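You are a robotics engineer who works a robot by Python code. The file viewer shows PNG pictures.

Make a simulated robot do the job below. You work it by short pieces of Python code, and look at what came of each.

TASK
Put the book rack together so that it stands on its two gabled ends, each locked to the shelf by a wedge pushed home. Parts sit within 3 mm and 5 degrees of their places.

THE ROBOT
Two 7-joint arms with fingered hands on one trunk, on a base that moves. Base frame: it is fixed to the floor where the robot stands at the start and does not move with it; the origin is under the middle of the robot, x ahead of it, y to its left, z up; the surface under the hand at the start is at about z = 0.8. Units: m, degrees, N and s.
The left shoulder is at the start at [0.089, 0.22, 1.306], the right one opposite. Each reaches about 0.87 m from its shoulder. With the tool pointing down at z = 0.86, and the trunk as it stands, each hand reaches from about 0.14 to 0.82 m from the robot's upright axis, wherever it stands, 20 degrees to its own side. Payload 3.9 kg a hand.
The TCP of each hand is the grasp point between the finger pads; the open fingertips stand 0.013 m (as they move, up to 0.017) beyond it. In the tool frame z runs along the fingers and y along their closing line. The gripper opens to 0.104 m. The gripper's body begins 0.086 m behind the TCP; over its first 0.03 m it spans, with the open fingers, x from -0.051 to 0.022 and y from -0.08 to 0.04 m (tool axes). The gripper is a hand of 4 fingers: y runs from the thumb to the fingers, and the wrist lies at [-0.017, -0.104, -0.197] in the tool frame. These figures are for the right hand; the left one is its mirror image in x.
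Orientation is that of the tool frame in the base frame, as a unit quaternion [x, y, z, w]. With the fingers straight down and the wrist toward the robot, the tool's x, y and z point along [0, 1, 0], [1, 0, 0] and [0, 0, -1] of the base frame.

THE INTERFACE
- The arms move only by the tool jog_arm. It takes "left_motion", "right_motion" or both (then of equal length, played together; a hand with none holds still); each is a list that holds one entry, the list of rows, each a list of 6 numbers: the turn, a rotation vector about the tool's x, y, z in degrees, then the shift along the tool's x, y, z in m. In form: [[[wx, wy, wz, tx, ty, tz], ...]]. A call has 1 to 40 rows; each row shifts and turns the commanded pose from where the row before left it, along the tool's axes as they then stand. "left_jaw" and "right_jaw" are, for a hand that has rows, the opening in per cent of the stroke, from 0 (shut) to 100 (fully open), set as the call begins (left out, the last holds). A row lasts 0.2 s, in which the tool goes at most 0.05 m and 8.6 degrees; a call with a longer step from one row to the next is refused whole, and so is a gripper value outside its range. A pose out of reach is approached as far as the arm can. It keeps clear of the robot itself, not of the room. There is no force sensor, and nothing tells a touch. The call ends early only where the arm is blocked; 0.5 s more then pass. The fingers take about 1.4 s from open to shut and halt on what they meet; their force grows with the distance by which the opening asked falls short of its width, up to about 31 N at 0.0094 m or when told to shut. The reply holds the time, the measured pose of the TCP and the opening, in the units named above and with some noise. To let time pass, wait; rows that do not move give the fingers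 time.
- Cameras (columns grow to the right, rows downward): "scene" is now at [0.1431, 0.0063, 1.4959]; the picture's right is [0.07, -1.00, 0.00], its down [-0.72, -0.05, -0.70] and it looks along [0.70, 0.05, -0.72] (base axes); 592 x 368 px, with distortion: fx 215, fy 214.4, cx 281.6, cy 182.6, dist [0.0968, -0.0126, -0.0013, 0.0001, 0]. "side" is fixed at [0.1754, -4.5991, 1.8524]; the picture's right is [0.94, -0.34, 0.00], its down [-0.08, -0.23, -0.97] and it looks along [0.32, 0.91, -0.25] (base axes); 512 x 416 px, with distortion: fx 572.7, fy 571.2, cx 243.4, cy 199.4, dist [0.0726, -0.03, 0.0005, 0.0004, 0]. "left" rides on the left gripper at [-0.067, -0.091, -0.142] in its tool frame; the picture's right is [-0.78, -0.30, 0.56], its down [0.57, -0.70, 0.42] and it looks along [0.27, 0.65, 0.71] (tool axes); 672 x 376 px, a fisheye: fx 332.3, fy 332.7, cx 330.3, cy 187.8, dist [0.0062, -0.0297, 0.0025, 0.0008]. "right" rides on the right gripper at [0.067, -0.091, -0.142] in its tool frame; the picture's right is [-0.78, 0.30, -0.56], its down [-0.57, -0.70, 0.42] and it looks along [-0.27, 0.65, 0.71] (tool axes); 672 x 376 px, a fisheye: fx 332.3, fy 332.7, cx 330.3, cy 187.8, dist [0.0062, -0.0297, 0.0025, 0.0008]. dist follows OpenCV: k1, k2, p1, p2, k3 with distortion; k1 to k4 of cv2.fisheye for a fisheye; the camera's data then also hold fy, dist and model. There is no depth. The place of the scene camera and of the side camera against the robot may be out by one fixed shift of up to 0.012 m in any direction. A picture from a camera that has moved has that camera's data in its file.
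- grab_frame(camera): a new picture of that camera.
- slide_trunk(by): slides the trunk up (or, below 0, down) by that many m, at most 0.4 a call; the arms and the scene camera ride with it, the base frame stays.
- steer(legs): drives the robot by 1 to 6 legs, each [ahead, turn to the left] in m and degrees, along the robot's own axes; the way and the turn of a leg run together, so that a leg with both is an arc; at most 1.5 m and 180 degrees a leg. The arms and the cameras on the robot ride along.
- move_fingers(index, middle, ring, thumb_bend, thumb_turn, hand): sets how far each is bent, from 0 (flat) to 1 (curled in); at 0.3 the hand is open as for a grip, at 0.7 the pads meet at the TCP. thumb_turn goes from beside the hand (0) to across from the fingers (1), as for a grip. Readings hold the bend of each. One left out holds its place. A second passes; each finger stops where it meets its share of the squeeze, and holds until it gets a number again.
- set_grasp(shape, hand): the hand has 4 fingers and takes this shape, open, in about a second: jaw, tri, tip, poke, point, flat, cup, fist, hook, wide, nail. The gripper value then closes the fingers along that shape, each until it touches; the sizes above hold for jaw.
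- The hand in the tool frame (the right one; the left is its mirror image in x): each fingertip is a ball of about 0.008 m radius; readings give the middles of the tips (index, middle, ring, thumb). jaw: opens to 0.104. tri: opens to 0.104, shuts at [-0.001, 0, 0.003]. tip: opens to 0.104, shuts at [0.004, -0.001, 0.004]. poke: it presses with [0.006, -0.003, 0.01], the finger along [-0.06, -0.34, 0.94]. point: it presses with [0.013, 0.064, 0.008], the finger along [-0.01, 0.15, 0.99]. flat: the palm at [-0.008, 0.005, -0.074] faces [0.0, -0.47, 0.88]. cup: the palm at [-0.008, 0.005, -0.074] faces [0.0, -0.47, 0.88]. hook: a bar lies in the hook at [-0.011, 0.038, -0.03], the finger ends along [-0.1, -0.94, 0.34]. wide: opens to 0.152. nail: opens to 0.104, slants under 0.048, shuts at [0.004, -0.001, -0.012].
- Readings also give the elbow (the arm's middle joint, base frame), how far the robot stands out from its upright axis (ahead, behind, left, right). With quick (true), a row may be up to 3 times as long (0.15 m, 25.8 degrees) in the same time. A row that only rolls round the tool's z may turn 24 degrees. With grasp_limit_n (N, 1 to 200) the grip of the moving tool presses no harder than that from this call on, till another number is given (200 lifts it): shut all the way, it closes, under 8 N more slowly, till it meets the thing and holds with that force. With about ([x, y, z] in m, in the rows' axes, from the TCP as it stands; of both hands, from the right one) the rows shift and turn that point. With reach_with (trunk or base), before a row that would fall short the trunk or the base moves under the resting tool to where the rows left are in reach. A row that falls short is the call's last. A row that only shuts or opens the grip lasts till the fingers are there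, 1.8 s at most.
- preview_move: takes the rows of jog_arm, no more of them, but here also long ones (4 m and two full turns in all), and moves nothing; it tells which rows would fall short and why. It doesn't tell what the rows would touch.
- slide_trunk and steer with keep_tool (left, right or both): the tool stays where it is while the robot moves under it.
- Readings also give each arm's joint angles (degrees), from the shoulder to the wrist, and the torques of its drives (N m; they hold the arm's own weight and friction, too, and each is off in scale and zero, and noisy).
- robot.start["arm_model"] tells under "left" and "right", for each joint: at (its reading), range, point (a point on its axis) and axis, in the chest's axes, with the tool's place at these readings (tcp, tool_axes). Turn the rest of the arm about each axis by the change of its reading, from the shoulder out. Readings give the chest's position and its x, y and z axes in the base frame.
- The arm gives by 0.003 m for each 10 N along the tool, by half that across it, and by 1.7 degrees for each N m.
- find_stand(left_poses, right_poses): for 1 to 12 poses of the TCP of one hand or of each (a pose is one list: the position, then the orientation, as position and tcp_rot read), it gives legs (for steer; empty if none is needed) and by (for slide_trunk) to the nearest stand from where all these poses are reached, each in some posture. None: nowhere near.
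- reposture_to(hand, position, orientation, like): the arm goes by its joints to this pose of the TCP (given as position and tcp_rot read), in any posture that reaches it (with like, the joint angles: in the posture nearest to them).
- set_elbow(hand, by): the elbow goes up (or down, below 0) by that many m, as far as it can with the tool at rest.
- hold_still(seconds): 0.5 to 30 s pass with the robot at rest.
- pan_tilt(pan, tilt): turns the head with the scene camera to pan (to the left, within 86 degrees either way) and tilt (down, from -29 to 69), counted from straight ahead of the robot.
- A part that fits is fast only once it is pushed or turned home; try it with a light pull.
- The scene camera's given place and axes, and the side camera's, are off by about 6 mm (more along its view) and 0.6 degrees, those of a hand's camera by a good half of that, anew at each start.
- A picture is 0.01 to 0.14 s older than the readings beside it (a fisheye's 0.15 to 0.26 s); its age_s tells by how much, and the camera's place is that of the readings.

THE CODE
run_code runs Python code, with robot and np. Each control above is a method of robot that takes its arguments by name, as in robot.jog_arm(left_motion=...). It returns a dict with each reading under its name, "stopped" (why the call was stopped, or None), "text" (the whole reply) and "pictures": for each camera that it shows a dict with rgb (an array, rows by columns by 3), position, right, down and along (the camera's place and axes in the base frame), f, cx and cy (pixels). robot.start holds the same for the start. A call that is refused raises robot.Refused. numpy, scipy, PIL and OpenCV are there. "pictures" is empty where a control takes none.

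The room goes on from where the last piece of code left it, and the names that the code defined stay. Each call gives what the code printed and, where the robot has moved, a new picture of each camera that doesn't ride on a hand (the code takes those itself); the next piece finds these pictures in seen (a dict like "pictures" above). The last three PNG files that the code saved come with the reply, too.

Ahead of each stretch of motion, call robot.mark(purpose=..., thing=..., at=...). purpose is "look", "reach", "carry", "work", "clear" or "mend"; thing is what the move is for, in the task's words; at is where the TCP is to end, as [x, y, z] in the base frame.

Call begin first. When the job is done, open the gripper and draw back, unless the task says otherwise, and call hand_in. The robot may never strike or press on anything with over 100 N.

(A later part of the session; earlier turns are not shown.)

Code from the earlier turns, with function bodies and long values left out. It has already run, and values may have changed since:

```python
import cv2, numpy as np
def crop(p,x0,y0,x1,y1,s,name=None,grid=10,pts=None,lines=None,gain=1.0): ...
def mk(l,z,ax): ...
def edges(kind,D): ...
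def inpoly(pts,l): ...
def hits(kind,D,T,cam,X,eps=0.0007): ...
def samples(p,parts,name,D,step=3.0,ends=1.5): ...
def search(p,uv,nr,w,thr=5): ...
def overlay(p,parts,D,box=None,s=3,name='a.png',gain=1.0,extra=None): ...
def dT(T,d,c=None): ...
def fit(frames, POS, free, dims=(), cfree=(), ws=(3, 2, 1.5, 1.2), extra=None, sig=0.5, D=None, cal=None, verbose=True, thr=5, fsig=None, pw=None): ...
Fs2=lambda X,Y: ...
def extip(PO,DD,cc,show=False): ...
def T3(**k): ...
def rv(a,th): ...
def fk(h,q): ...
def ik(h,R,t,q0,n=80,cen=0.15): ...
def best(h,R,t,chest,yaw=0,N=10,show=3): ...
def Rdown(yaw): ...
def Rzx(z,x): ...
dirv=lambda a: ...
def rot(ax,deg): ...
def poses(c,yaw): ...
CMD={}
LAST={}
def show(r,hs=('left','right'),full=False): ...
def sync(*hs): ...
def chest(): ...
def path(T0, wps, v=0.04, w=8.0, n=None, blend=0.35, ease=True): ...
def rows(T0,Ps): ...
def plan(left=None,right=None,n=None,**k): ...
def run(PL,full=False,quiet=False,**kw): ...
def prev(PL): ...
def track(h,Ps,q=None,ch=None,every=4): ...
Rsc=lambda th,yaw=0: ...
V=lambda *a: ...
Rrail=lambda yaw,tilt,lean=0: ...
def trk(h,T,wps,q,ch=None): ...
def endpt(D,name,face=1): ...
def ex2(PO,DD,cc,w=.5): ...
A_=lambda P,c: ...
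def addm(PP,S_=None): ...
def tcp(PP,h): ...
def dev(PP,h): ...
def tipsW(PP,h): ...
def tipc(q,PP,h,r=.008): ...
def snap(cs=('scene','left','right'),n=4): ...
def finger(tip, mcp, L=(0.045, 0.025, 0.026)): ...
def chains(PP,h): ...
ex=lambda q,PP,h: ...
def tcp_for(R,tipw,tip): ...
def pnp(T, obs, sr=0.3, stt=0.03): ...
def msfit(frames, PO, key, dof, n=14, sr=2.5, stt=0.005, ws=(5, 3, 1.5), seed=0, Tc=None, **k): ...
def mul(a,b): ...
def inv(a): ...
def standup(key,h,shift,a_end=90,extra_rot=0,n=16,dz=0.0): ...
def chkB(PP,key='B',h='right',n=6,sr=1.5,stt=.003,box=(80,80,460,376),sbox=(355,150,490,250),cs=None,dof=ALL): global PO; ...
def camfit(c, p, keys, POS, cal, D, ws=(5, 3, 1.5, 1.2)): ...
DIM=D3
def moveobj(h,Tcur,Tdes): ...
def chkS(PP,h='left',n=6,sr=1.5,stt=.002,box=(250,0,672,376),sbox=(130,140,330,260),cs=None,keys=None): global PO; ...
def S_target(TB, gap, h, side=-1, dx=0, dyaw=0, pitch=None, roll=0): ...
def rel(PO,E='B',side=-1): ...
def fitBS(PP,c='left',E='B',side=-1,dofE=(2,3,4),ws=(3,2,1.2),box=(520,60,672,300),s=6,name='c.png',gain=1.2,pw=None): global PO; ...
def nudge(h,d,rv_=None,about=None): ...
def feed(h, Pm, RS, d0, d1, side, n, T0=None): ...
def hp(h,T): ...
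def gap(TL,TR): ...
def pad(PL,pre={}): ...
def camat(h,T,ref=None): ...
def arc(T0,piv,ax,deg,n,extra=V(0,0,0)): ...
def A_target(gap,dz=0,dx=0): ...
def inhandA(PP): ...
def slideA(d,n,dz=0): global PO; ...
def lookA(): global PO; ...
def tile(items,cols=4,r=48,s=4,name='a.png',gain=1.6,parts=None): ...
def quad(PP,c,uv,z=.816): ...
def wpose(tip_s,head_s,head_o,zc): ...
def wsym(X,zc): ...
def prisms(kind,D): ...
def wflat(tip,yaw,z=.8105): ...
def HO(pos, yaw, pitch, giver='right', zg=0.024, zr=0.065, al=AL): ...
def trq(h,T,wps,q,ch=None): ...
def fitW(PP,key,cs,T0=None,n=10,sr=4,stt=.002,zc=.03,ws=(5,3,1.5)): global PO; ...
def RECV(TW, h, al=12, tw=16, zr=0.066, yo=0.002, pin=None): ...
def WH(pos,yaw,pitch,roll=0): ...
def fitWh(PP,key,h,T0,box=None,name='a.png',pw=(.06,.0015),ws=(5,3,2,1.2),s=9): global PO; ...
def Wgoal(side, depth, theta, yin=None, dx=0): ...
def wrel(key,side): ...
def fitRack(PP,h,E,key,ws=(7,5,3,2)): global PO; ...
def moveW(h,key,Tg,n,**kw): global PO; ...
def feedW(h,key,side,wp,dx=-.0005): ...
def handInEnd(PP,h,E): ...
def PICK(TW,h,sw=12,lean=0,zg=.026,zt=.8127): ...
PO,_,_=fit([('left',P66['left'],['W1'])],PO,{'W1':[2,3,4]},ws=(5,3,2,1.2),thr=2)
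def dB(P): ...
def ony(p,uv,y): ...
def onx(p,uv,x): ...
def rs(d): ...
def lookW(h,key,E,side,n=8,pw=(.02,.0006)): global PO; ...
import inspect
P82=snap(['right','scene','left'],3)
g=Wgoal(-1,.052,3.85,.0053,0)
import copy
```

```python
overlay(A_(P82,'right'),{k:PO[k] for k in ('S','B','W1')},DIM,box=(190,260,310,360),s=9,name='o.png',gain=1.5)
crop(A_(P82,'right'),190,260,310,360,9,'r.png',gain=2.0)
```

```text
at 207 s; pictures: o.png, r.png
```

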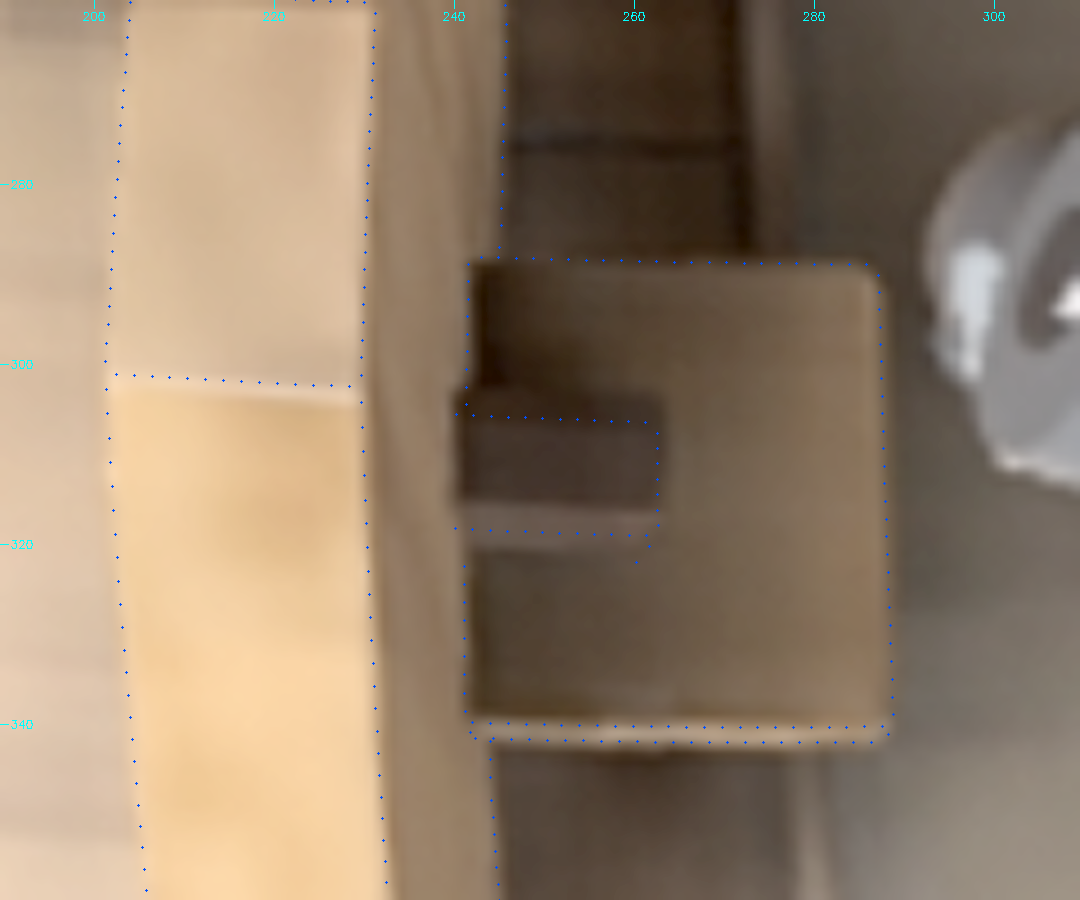

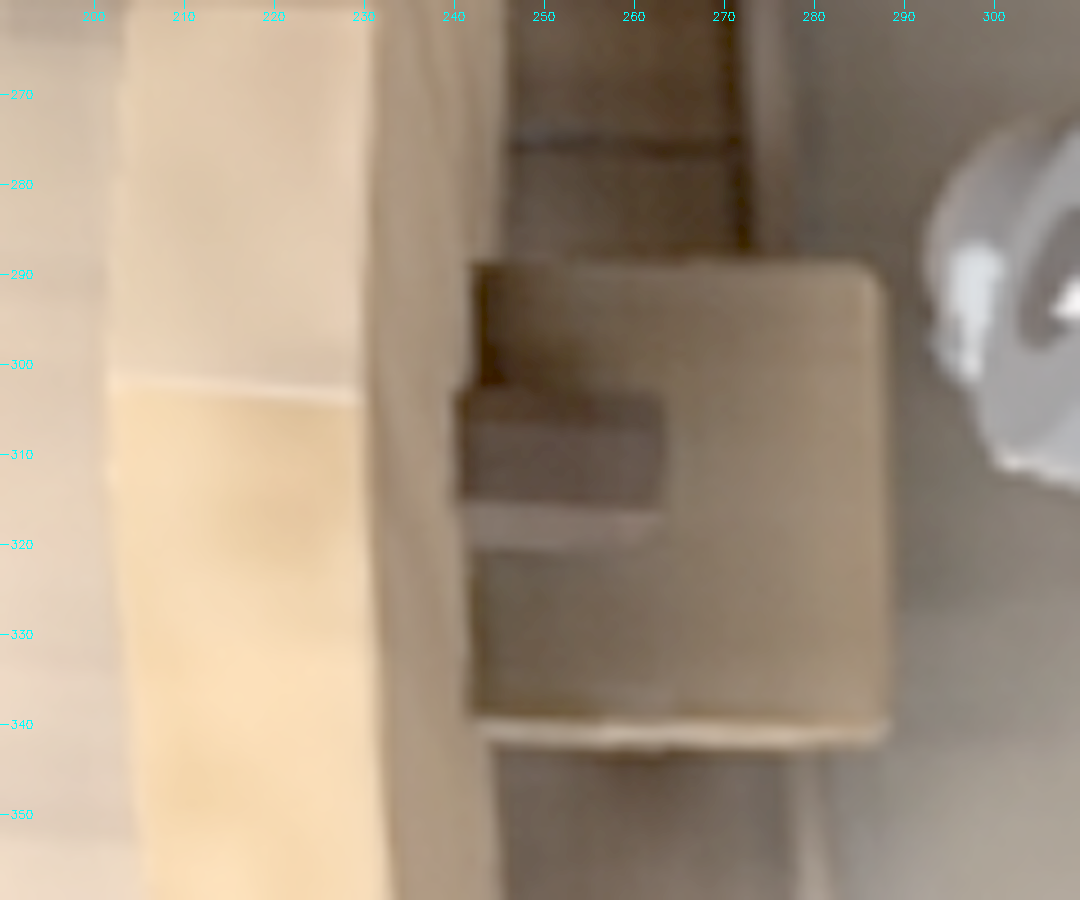

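```python
PO['W1']=('wedge',Wgoal(-1,.052,3.85,.0053,0))
overlay(A_(P82,'right'),{k:PO[k] for k in ('S','B','W1')},DIM,box=(215,280,295,350),s=11,name='o.png',gain=1.8)
crop(A_(P82,'left'),0,0,672,376,1.5 if False else 2,'l.png')
print(CMD['left'],CMD['right'])
show(LAST,('left','right'),True)
```

```text
(array([[-0.1177,  0.3993,  0.9092],
       [-0.0828,  0.9085, -0.4097],
       [-0.9896, -0.1235, -0.0739]]), array([0.66, 0.3 , 1.12])) (array([[ 0.4397,  0.8958,  0.0656],
       [ 0.8166, -0.4291,  0.3862],
       [ 0.3741, -0.1162, -0.9201]]), array([ 0.5725, -0.052 ,  1.015 ]))
t 207.0 stopped None
left [0.6614 0.2991 1.1228] w 0.033  dev mm [ 1.4 -0.9  2.8] deg [ 0.11  0.34 -0.43] 
   q [-10.2, 32.7, -9.0, 130.4, -24.6, -46.9, 145.6] elb [0.1363, 0.3739, 0.991] bend [0.69, 0.93, 0.95, 0.5, 1.0]
   tips [[-0.0093, 0.0229, -0.0115], [0.0113, -0.0039, -0.0455], [0.0299, -0.0071, -0.054], [0.0001, -0.0261, -0.0127]] 
   tau [5.56, 4.06, 3.43, 7.67, -1.3, 0.63, -0.25]
right [ 0.5742 -0.0514  1.0166] w 0.0235  dev mm [1.7 0.6 1.6] deg [-0.14  0.13  0.05] 
   q [71.4, 68.1, -83.7, 140.8, 39.4, -75.7, 132.2] elb [0.377, -0.4332, 1.2513] bend [0.62, 0.93, 0.95, 0.61, 1.0]
   tips [[0.0075, 0.0177, 0.0033], [-0.0106, -0.003, -0.0457], [-0.0304, -0.0068, -0.0545], [-0.0002, -0.0203, 0.0032]] 
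   tau [11.76, 3.59, 7.94, 1.39, -1.51, 0.04, 0.1]
at 207 s; pictures: o.png, l.png
```

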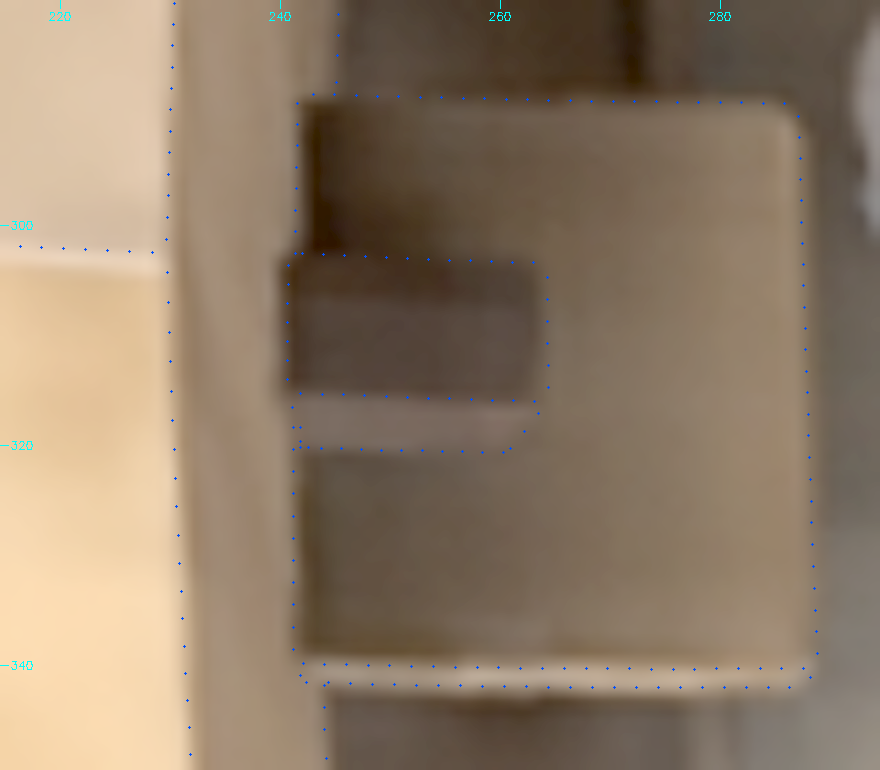

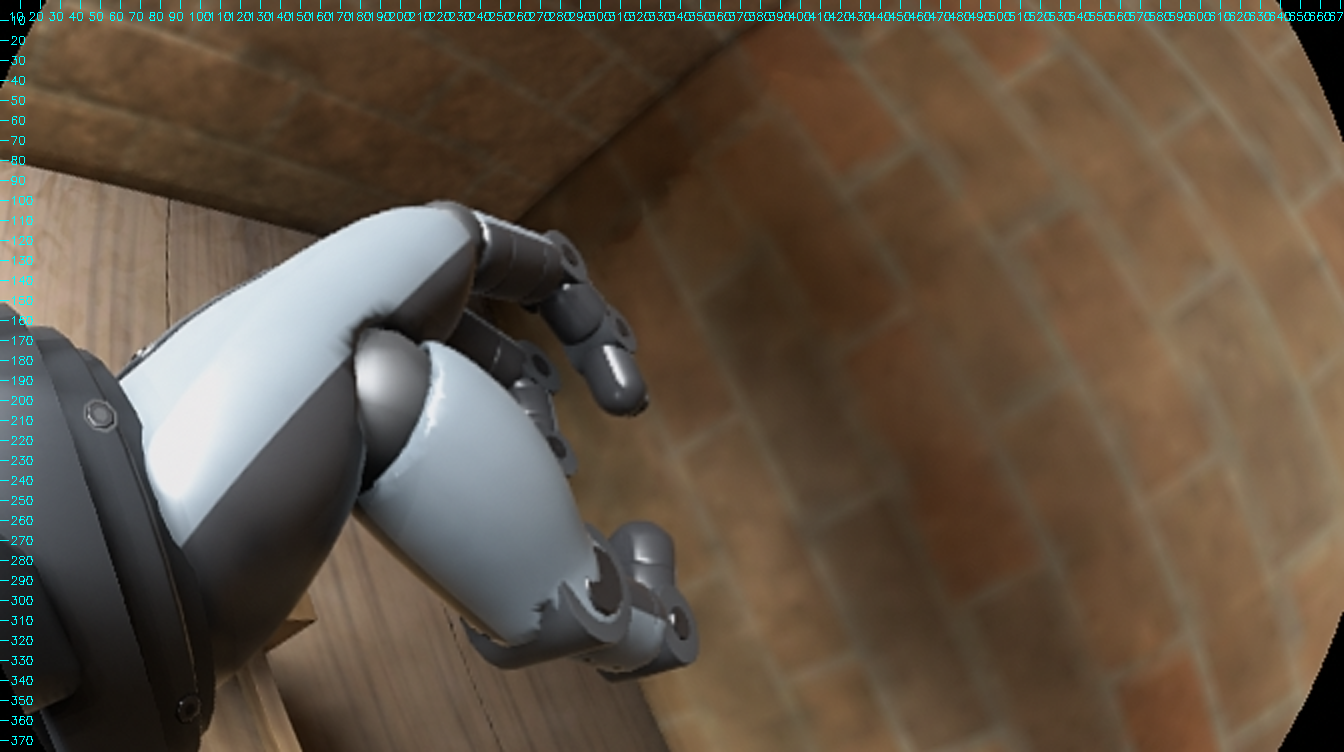

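```python
from scipy.spatial.transform import Rotation as Ro
Rl,pl=CMD['left']
cpos=np.array([-0.067,-0.091,-0.142]); cr=np.array([-0.78,-0.30,0.56]); cd=np.array([0.57,-0.70,0.42]); ca=np.array([0.27,0.65,0.71])
def pix(R,p,X):
    c=p+R@cpos; d=R.T@(X-c); x,y,z=d@cr,d@cd,d@ca
    rr=np.hypot(x,y); th=np.arctan2(rr,z)
    return np.round([330.3+332*th*x/rr,187.8+332*th*y/rr]), np.round(c,3)
for pitch in (20,30,40,50):
  for p in (V(.48,.42,1.08),V(.46,.44,1.06),V(.50,.44,1.08)):
    R=Ro.from_rotvec([0,np.radians(pitch),0]).as_matrix()@Rl
    print(pitch,p,pix(R,p,V(.585,.35,.875)))
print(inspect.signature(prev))
```

```text
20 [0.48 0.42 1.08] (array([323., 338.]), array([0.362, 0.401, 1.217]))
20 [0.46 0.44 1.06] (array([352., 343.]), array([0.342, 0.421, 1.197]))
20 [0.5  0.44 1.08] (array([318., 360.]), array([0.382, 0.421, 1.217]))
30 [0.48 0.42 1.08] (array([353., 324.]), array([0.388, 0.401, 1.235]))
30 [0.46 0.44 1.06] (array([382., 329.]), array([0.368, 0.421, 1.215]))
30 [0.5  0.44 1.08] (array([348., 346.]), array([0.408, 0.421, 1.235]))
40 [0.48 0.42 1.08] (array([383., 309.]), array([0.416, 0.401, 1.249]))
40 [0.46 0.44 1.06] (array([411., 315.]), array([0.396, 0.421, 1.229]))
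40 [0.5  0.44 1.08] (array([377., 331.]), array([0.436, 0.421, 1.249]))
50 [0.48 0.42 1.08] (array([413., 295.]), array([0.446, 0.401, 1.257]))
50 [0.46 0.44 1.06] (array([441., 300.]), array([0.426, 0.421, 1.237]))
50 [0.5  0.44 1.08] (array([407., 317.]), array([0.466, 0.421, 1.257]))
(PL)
at 207 s; pictures: none, as the robot has not moved
```

```python
RL=Ro.from_rotvec([0,np.radians(40),0]).as_matrix()@Rl
PLf=plan(left=[(RL,V(.49,.42,1.09))],right=[(CMD['right'][0],V(.57,-.17,1.05))])
prev(PLf)
```

```text
left hand would fall short: row 4, 5, 6, 7 (row 4: joint 4, 7 at its end (1 is at the shoulder); short by 0.012 m and 2.0 degrees; another posture of the arm reaches the last pose; with reach_with the robot looks for a place from which the rows are in reach)
left fingertips at the last pose, as now bent (base frame): [[0.495, 0.446, 1.097], [0.452, 0.435, 1.116], [0.432, 0.434, 1.109], [0.476, 0.402, 1.11]]
right fingertips at the last pose, as now bent (base frame): [[0.591, -0.17, 1.048], [0.561, -0.196, 1.09], [0.548, -0.213, 1.09], [0.553, -0.161, 1.051]]
at 207 s; pictures: scene, side
```

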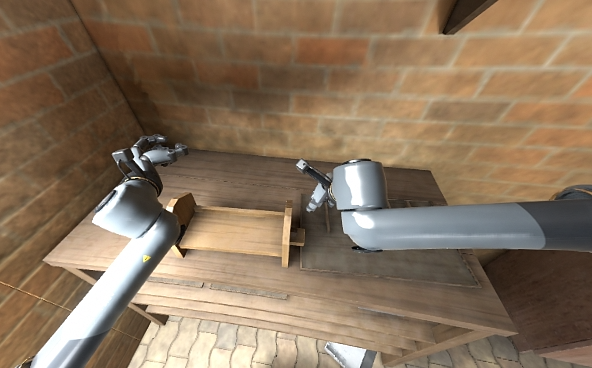

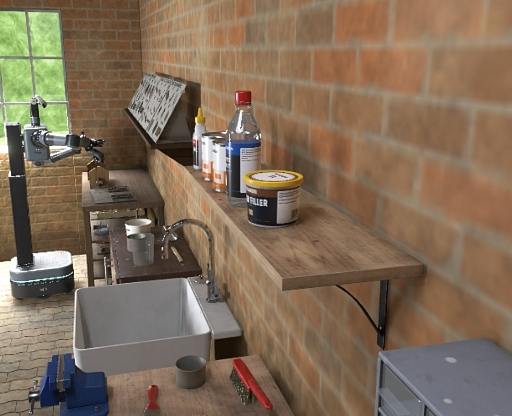

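```python
import io,contextlib
res=[]
for pitch,roll,yaw,p in [(40,0,0,V(.54,.44,1.07)),(45,0,0,V(.55,.46,1.05)),(45,20,0,V(.55,.46,1.06)),(45,-20,0,V(.55,.46,1.06)),(50,0,-15,V(.55,.46,1.05)),(50,0,15,V(.55,.46,1.05)),(40,20,0,V(.52,.48,1.05)),(40,-20,0,V(.52,.48,1.05)),(35,0,0,V(.5,.5,1.04))]:
    R=Ro.from_rotvec([0,0,np.radians(yaw)]).as_matrix()@Ro.from_rotvec([0,np.radians(pitch),0]).as_matrix()@Rl@Ro.from_rotvec([0,0,np.radians(roll)]).as_matrix()
    PLx=plan(left=[(R,p)],right=[(CMD['right'][0],V(.57,-.17,1.05))])
    b=io.StringIO()
    with contextlib.redirect_stdout(b): prev(PLx)
    print(pitch,roll,yaw,p,pix(R,p,V(.585,.35,.875)),b.getvalue().split('\n')[0][:150])
```

```text
40 0 0 [0.54 0.44 1.07] (array([352., 347.]), array([0.476, 0.421, 1.239])) every row is in reach
45 0 0 [0.55 0.46 1.05] (array([371., 361.]), array([0.501, 0.441, 1.224])) every row is in reach
45 20 0 [0.55 0.46 1.06] (array([390., 381.]), array([0.47 , 0.422, 1.218])) every row is in reach
45 -20 0 [0.55 0.46 1.06] (array([356., 334.]), array([0.528, 0.469, 1.24 ])) every row is in reach
50 0 -15 [0.55 0.46 1.05] (array([401., 333.]), array([0.512, 0.45 , 1.227])) every row is in reach
50 0 15 [0.55 0.46 1.05] (array([362., 372.]), array([0.522, 0.433, 1.227])) every row is in reach
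40 20 0 [0.52 0.48 1.05] (array([413., 384.]), array([0.426, 0.442, 1.201])) every row is in reach
40 -20 0 [0.52 0.48 1.05] (array([372., 349.]), array([0.482, 0.489, 1.227])) every row is in reach
35 0 0 [0.5  0.5  1.04] (array([402., 382.]), array([0.421, 0.481, 1.202])) every row is in reach
at 207 s; pictures: scene, side
```

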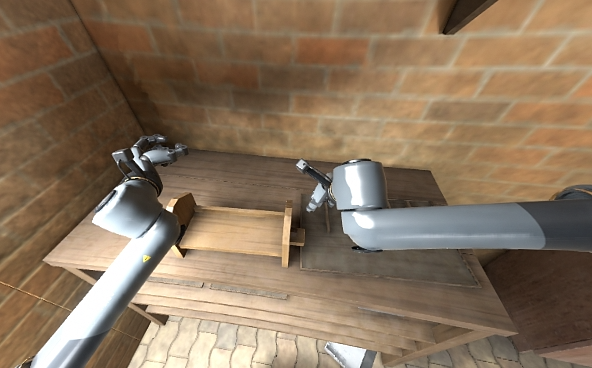

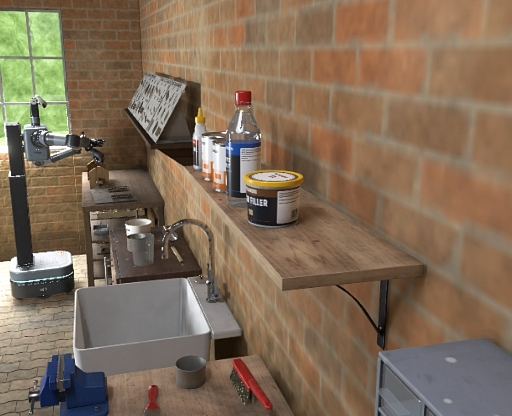

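```python
R=Ro.from_rotvec([0,0,np.radians(-15)]).as_matrix()@Ro.from_rotvec([0,np.radians(50),0]).as_matrix()@Rl
PLf=plan(left=[(R,V(.55,.46,1.07))],right=[(CMD['right'][0],V(.57,-.17,1.05))])
b=io.StringIO()
with contextlib.redirect_stdout(b): prev(PLf)
print(b.getvalue())
if b.getvalue().startswith('every row'):
    robot.mark(purpose='clear',thing='book rack',at=[0.57,-0.17,1.05])
    r=run(PLf,left_jaw=100,right_jaw=100)
    P83=snap(['right','scene','left','side'],3)
    crop(A_(P83,'left'),0,0,672,376,2,'l.png')
    crop(A_(P83,'right'),0,0,672,376,2,'r.png')
    crop(A_(P83,'scene'),140,170,340,290,6,'s.png')
```

```text
every row is in reach
left fingertips at the last pose, as now bent (base frame): [[0.563, 0.484, 1.076], [0.522, 0.483, 1.102], [0.501, 0.487, 1.099], [0.535, 0.445, 1.092]]
right fingertips at the last pose, as now bent (base frame): [[0.591, -0.17, 1.048], [0.561, -0.196, 1.089], [0.549, -0.213, 1.09], [0.554, -0.161, 1.051]]

t 209.4 stopped None
left [0.5504 0.4598 1.0736] w 0.0917  dev mm [ 0.4 -0.2  3.6] deg [-0.09  0.14 -0.19] 
   q [-34.2, 68.5, 38.0, 130.1, 66.4, -71.8, 101.2] elb [0.075, 0.49, 1.1639] bend [0.32, 0.93, 0.95, 0.35, 0.98]
right [ 0.571 -0.171  1.05 ] w 0.0938  dev mm [ 1. -1.  0.] deg [-0.14  0.13  0.05] 
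   q [14.0, 51.0, -18.6, 143.9, 34.6, -96.1, 87.5] elb [0.2523, -0.4368, 1.0619] bend [0.33, 0.93, 0.95, 0.36, 0.98]
at 210 s; pictures: scene, side, l.png, r.png, s.png
```

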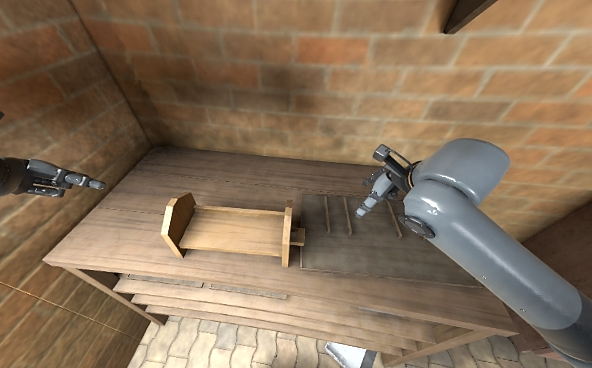

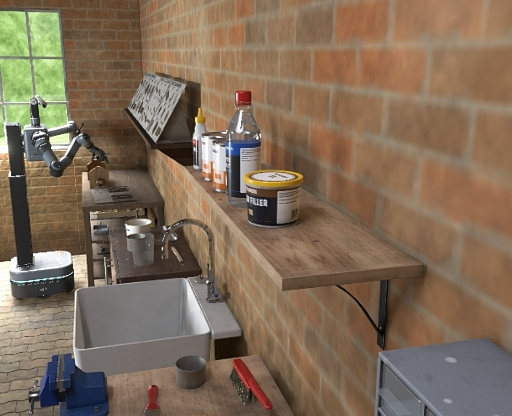

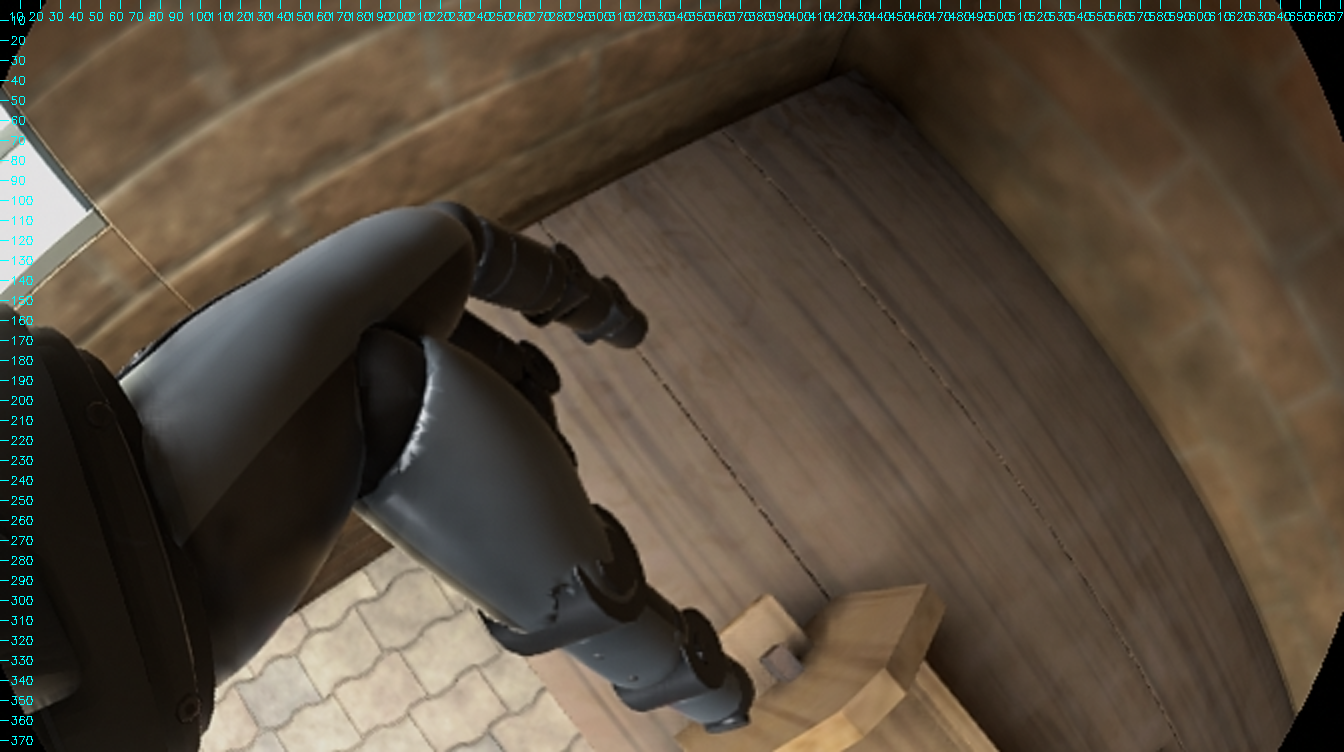

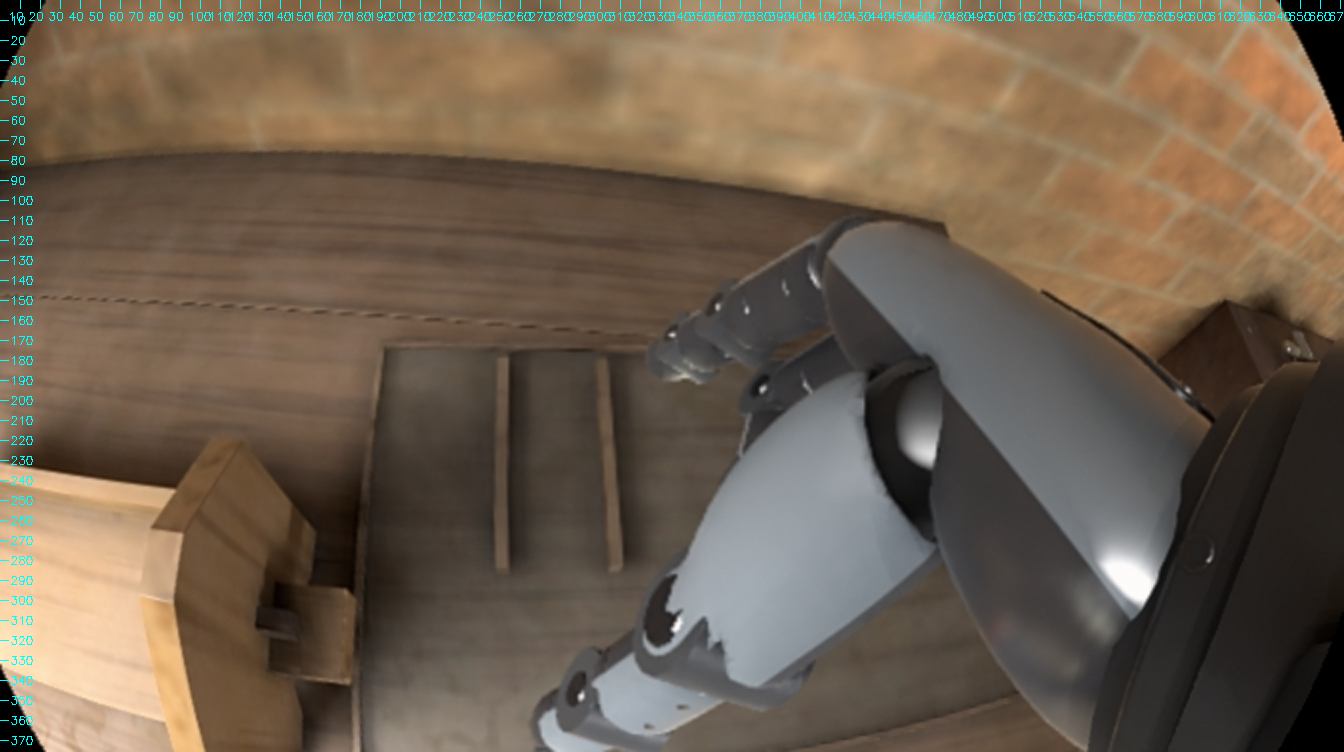

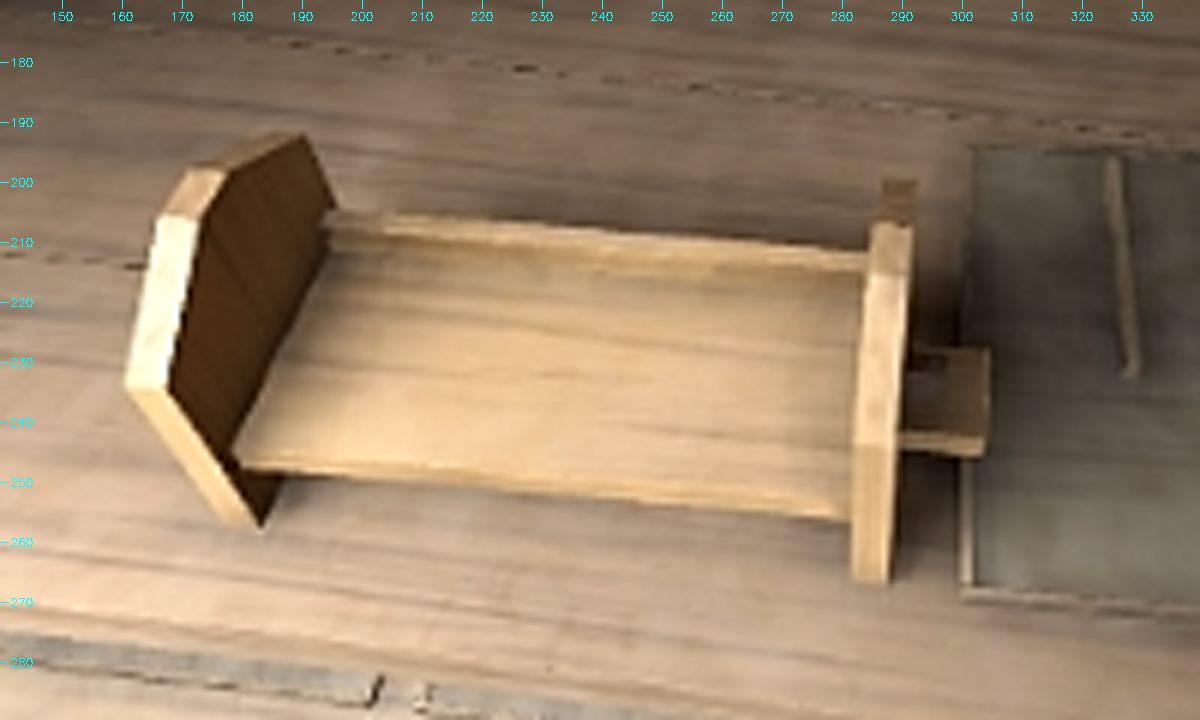

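```python
fitRack(P83,'right','B','W1')
PO['W1']=('wedge',Wgoal(-1,.052,3.85,.0053,0))
overlay(A_(P83,'right'),{k:PO[k] for k in ('S','B','W1')},DIM,box=(100,270,190,360),s=10,name='o1.png',gain=1.8)
Sb=copy.deepcopy(PO)
try:
    fitRack(P83,'left','A','W2')
except Exception as e: print(e)
PO['W2']=('wedge',Wgoal(1,.052,3.85,.0053,0))
overlay(A_(P83,'left'),{k:PO[k] for k in ('S','A','W2')},DIM,box=(345,280,475,376),s=9,name='o2.png',gain=1.4)
crop(A_(P83,'left'),345,280,475,376,9,'l.png',gain=1.4)
```

```text
res [(0, 'B', 153, 0.14), (0, 'S', 127, 0.12), (0, 'W1', 14, 0.3)]
B [0.575  0.0131 0.7988] rot [-0.09  0.17 -2.17] sd [0.15 0.18 0.16 0.63 0.53 1.19]
S [0.5808 0.1709 0.8455] rot [-0.18  0.21 -2.29] sd [0.27 0.28 0.1  0.3  0.45 0.87]
tip: dx -0.7  gap(lo-,lo+,hi-,hi+) [-62.4 -62.5 -62.3 -62.5] floor [2.4 2.4] roof [-0.8 -0.7] rel rot [-0.09  0.04 -0.13]
res [(0, 'A', 108, 0.1), (0, 'S', 43, 0.25), (0, 'W2', 10, 0.58)]
A [0.5821 0.3313 0.797 ] rot [ 0.13  0.05 -2.14] sd [0.18 0.21 0.18 0.76 0.58 1.43]
S [0.5822 0.1699 0.8424] rot [-0.17  0.21 -2.38] sd [0.28 0.28 0.22 0.78 0.5  1.75]
tip: dx 7.1  gap(lo-,lo+,hi-,hi+) [-59.2 -59.  -59.3 -59.1] floor [-0.2 -0.3] roof [1.8 1.9] rel rot [-0.3   0.15 -0.24]
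at 210 s; pictures: o1.png, o2.png, l.png
```

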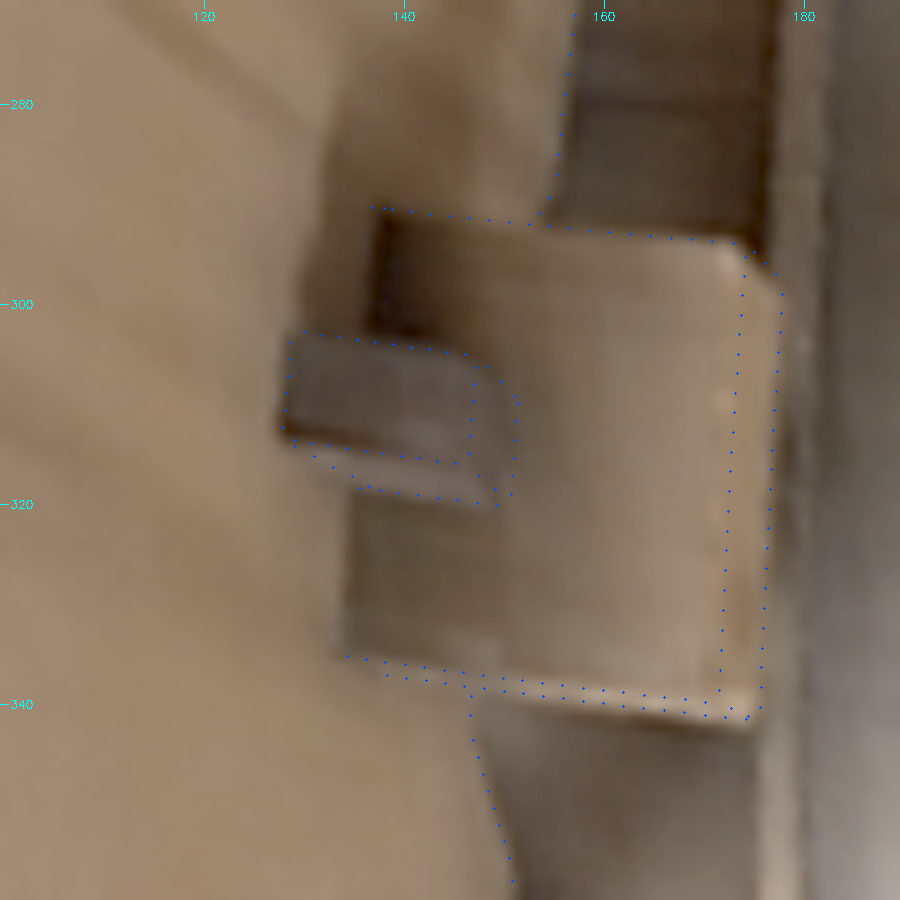

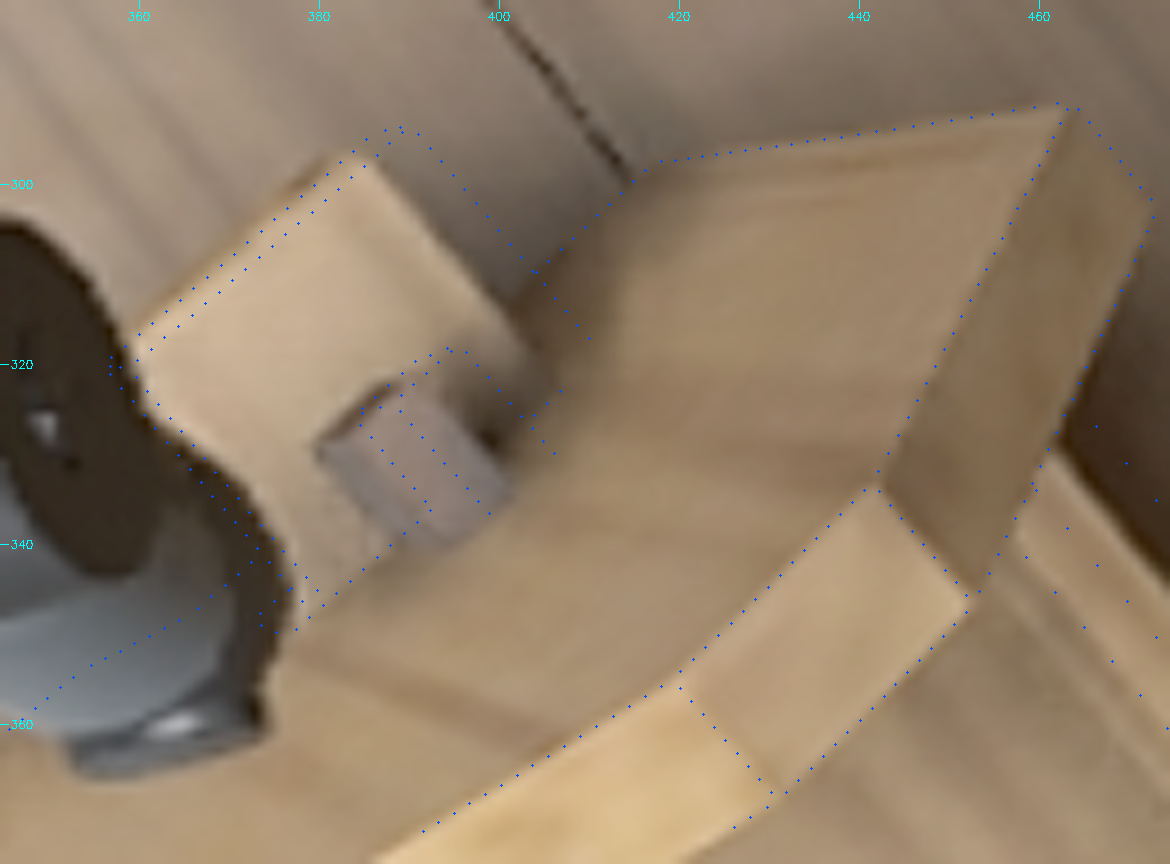

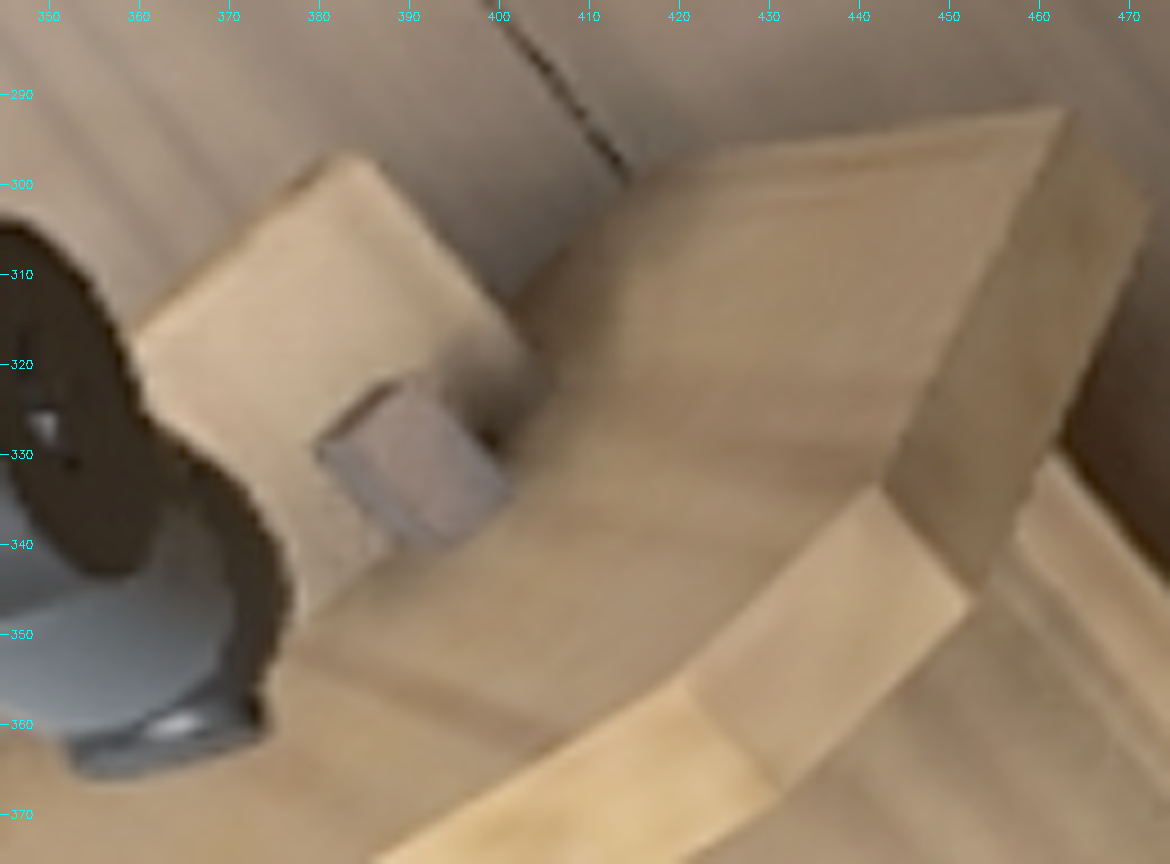

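```python
Rs,ps=PO['S'][1]
PO['S']=('shelf',(Rs,ps+V(-.007,0.001,0.0)))
PO['W2']=('wedge',Wgoal(1,.052,3.85,.0053,0))
fitRack(P83,'left','A','W2',ws=(3,2,1.5))
PO['W2']=('wedge',Wgoal(1,.052,3.85,.0053,0))
overlay(A_(P83,'left'),{k:PO[k] for k in ('S','A','W2')},DIM,box=(345,280,475,376),s=9,name='o2.png',gain=1.4)
```

```text
res [(0, 'A', 99, 0.08), (0, 'S', 59, 0.14), (0, 'W2', 14, 0.25)]
A [0.5823 0.3313 0.7964] rot [ 0.22  0.06 -2.13] sd [0.18 0.21 0.18 0.75 0.6  1.43]
S [0.5746 0.1707 0.845 ] rot [-0.19  0.19 -2.3 ] sd [0.28 0.28 0.19 0.75 0.49 1.67]
tip: dx -1.1  gap(lo-,lo+,hi-,hi+) [-59.8 -59.6 -59.9 -59.7] floor [2.9 2.7] roof [-1.3 -1.1] rel rot [-0.41  0.14 -0.17]
at 210 s; pictures: o2.png
```

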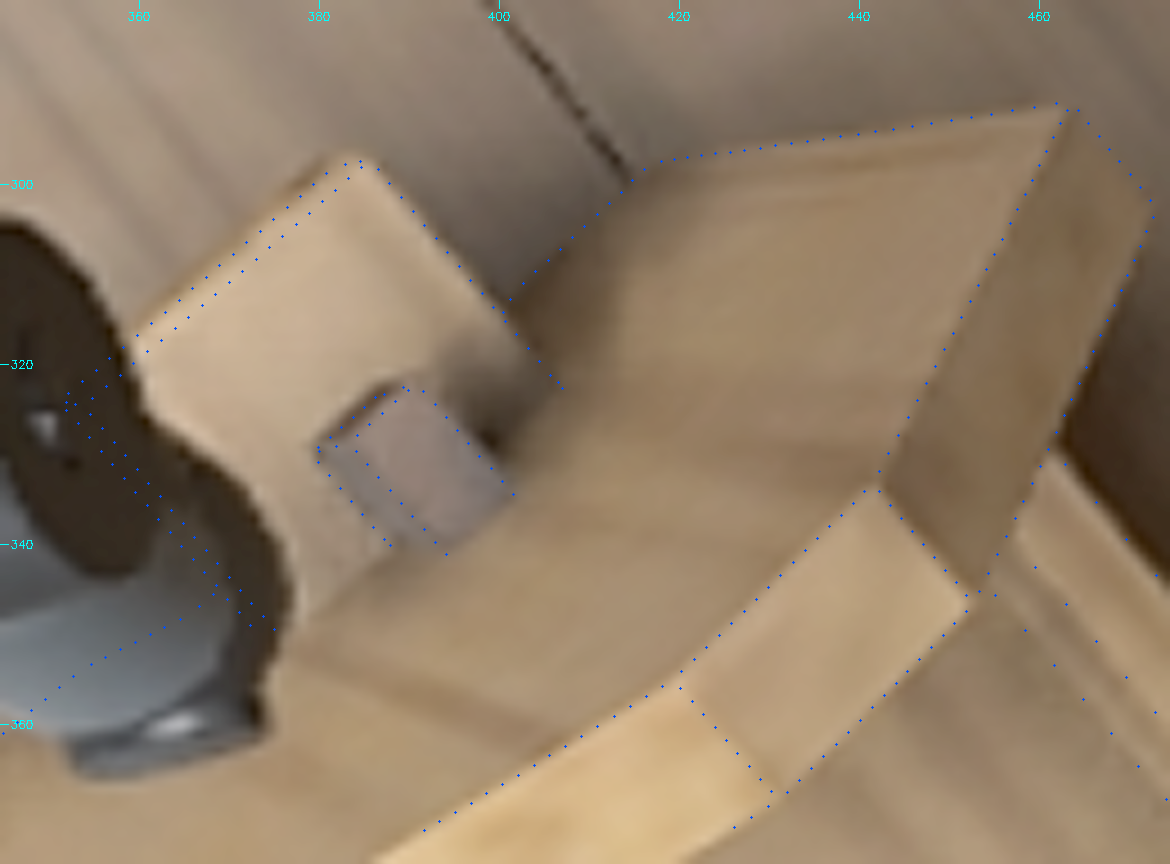

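Request:
hand_in()

```text
Handed in.
```

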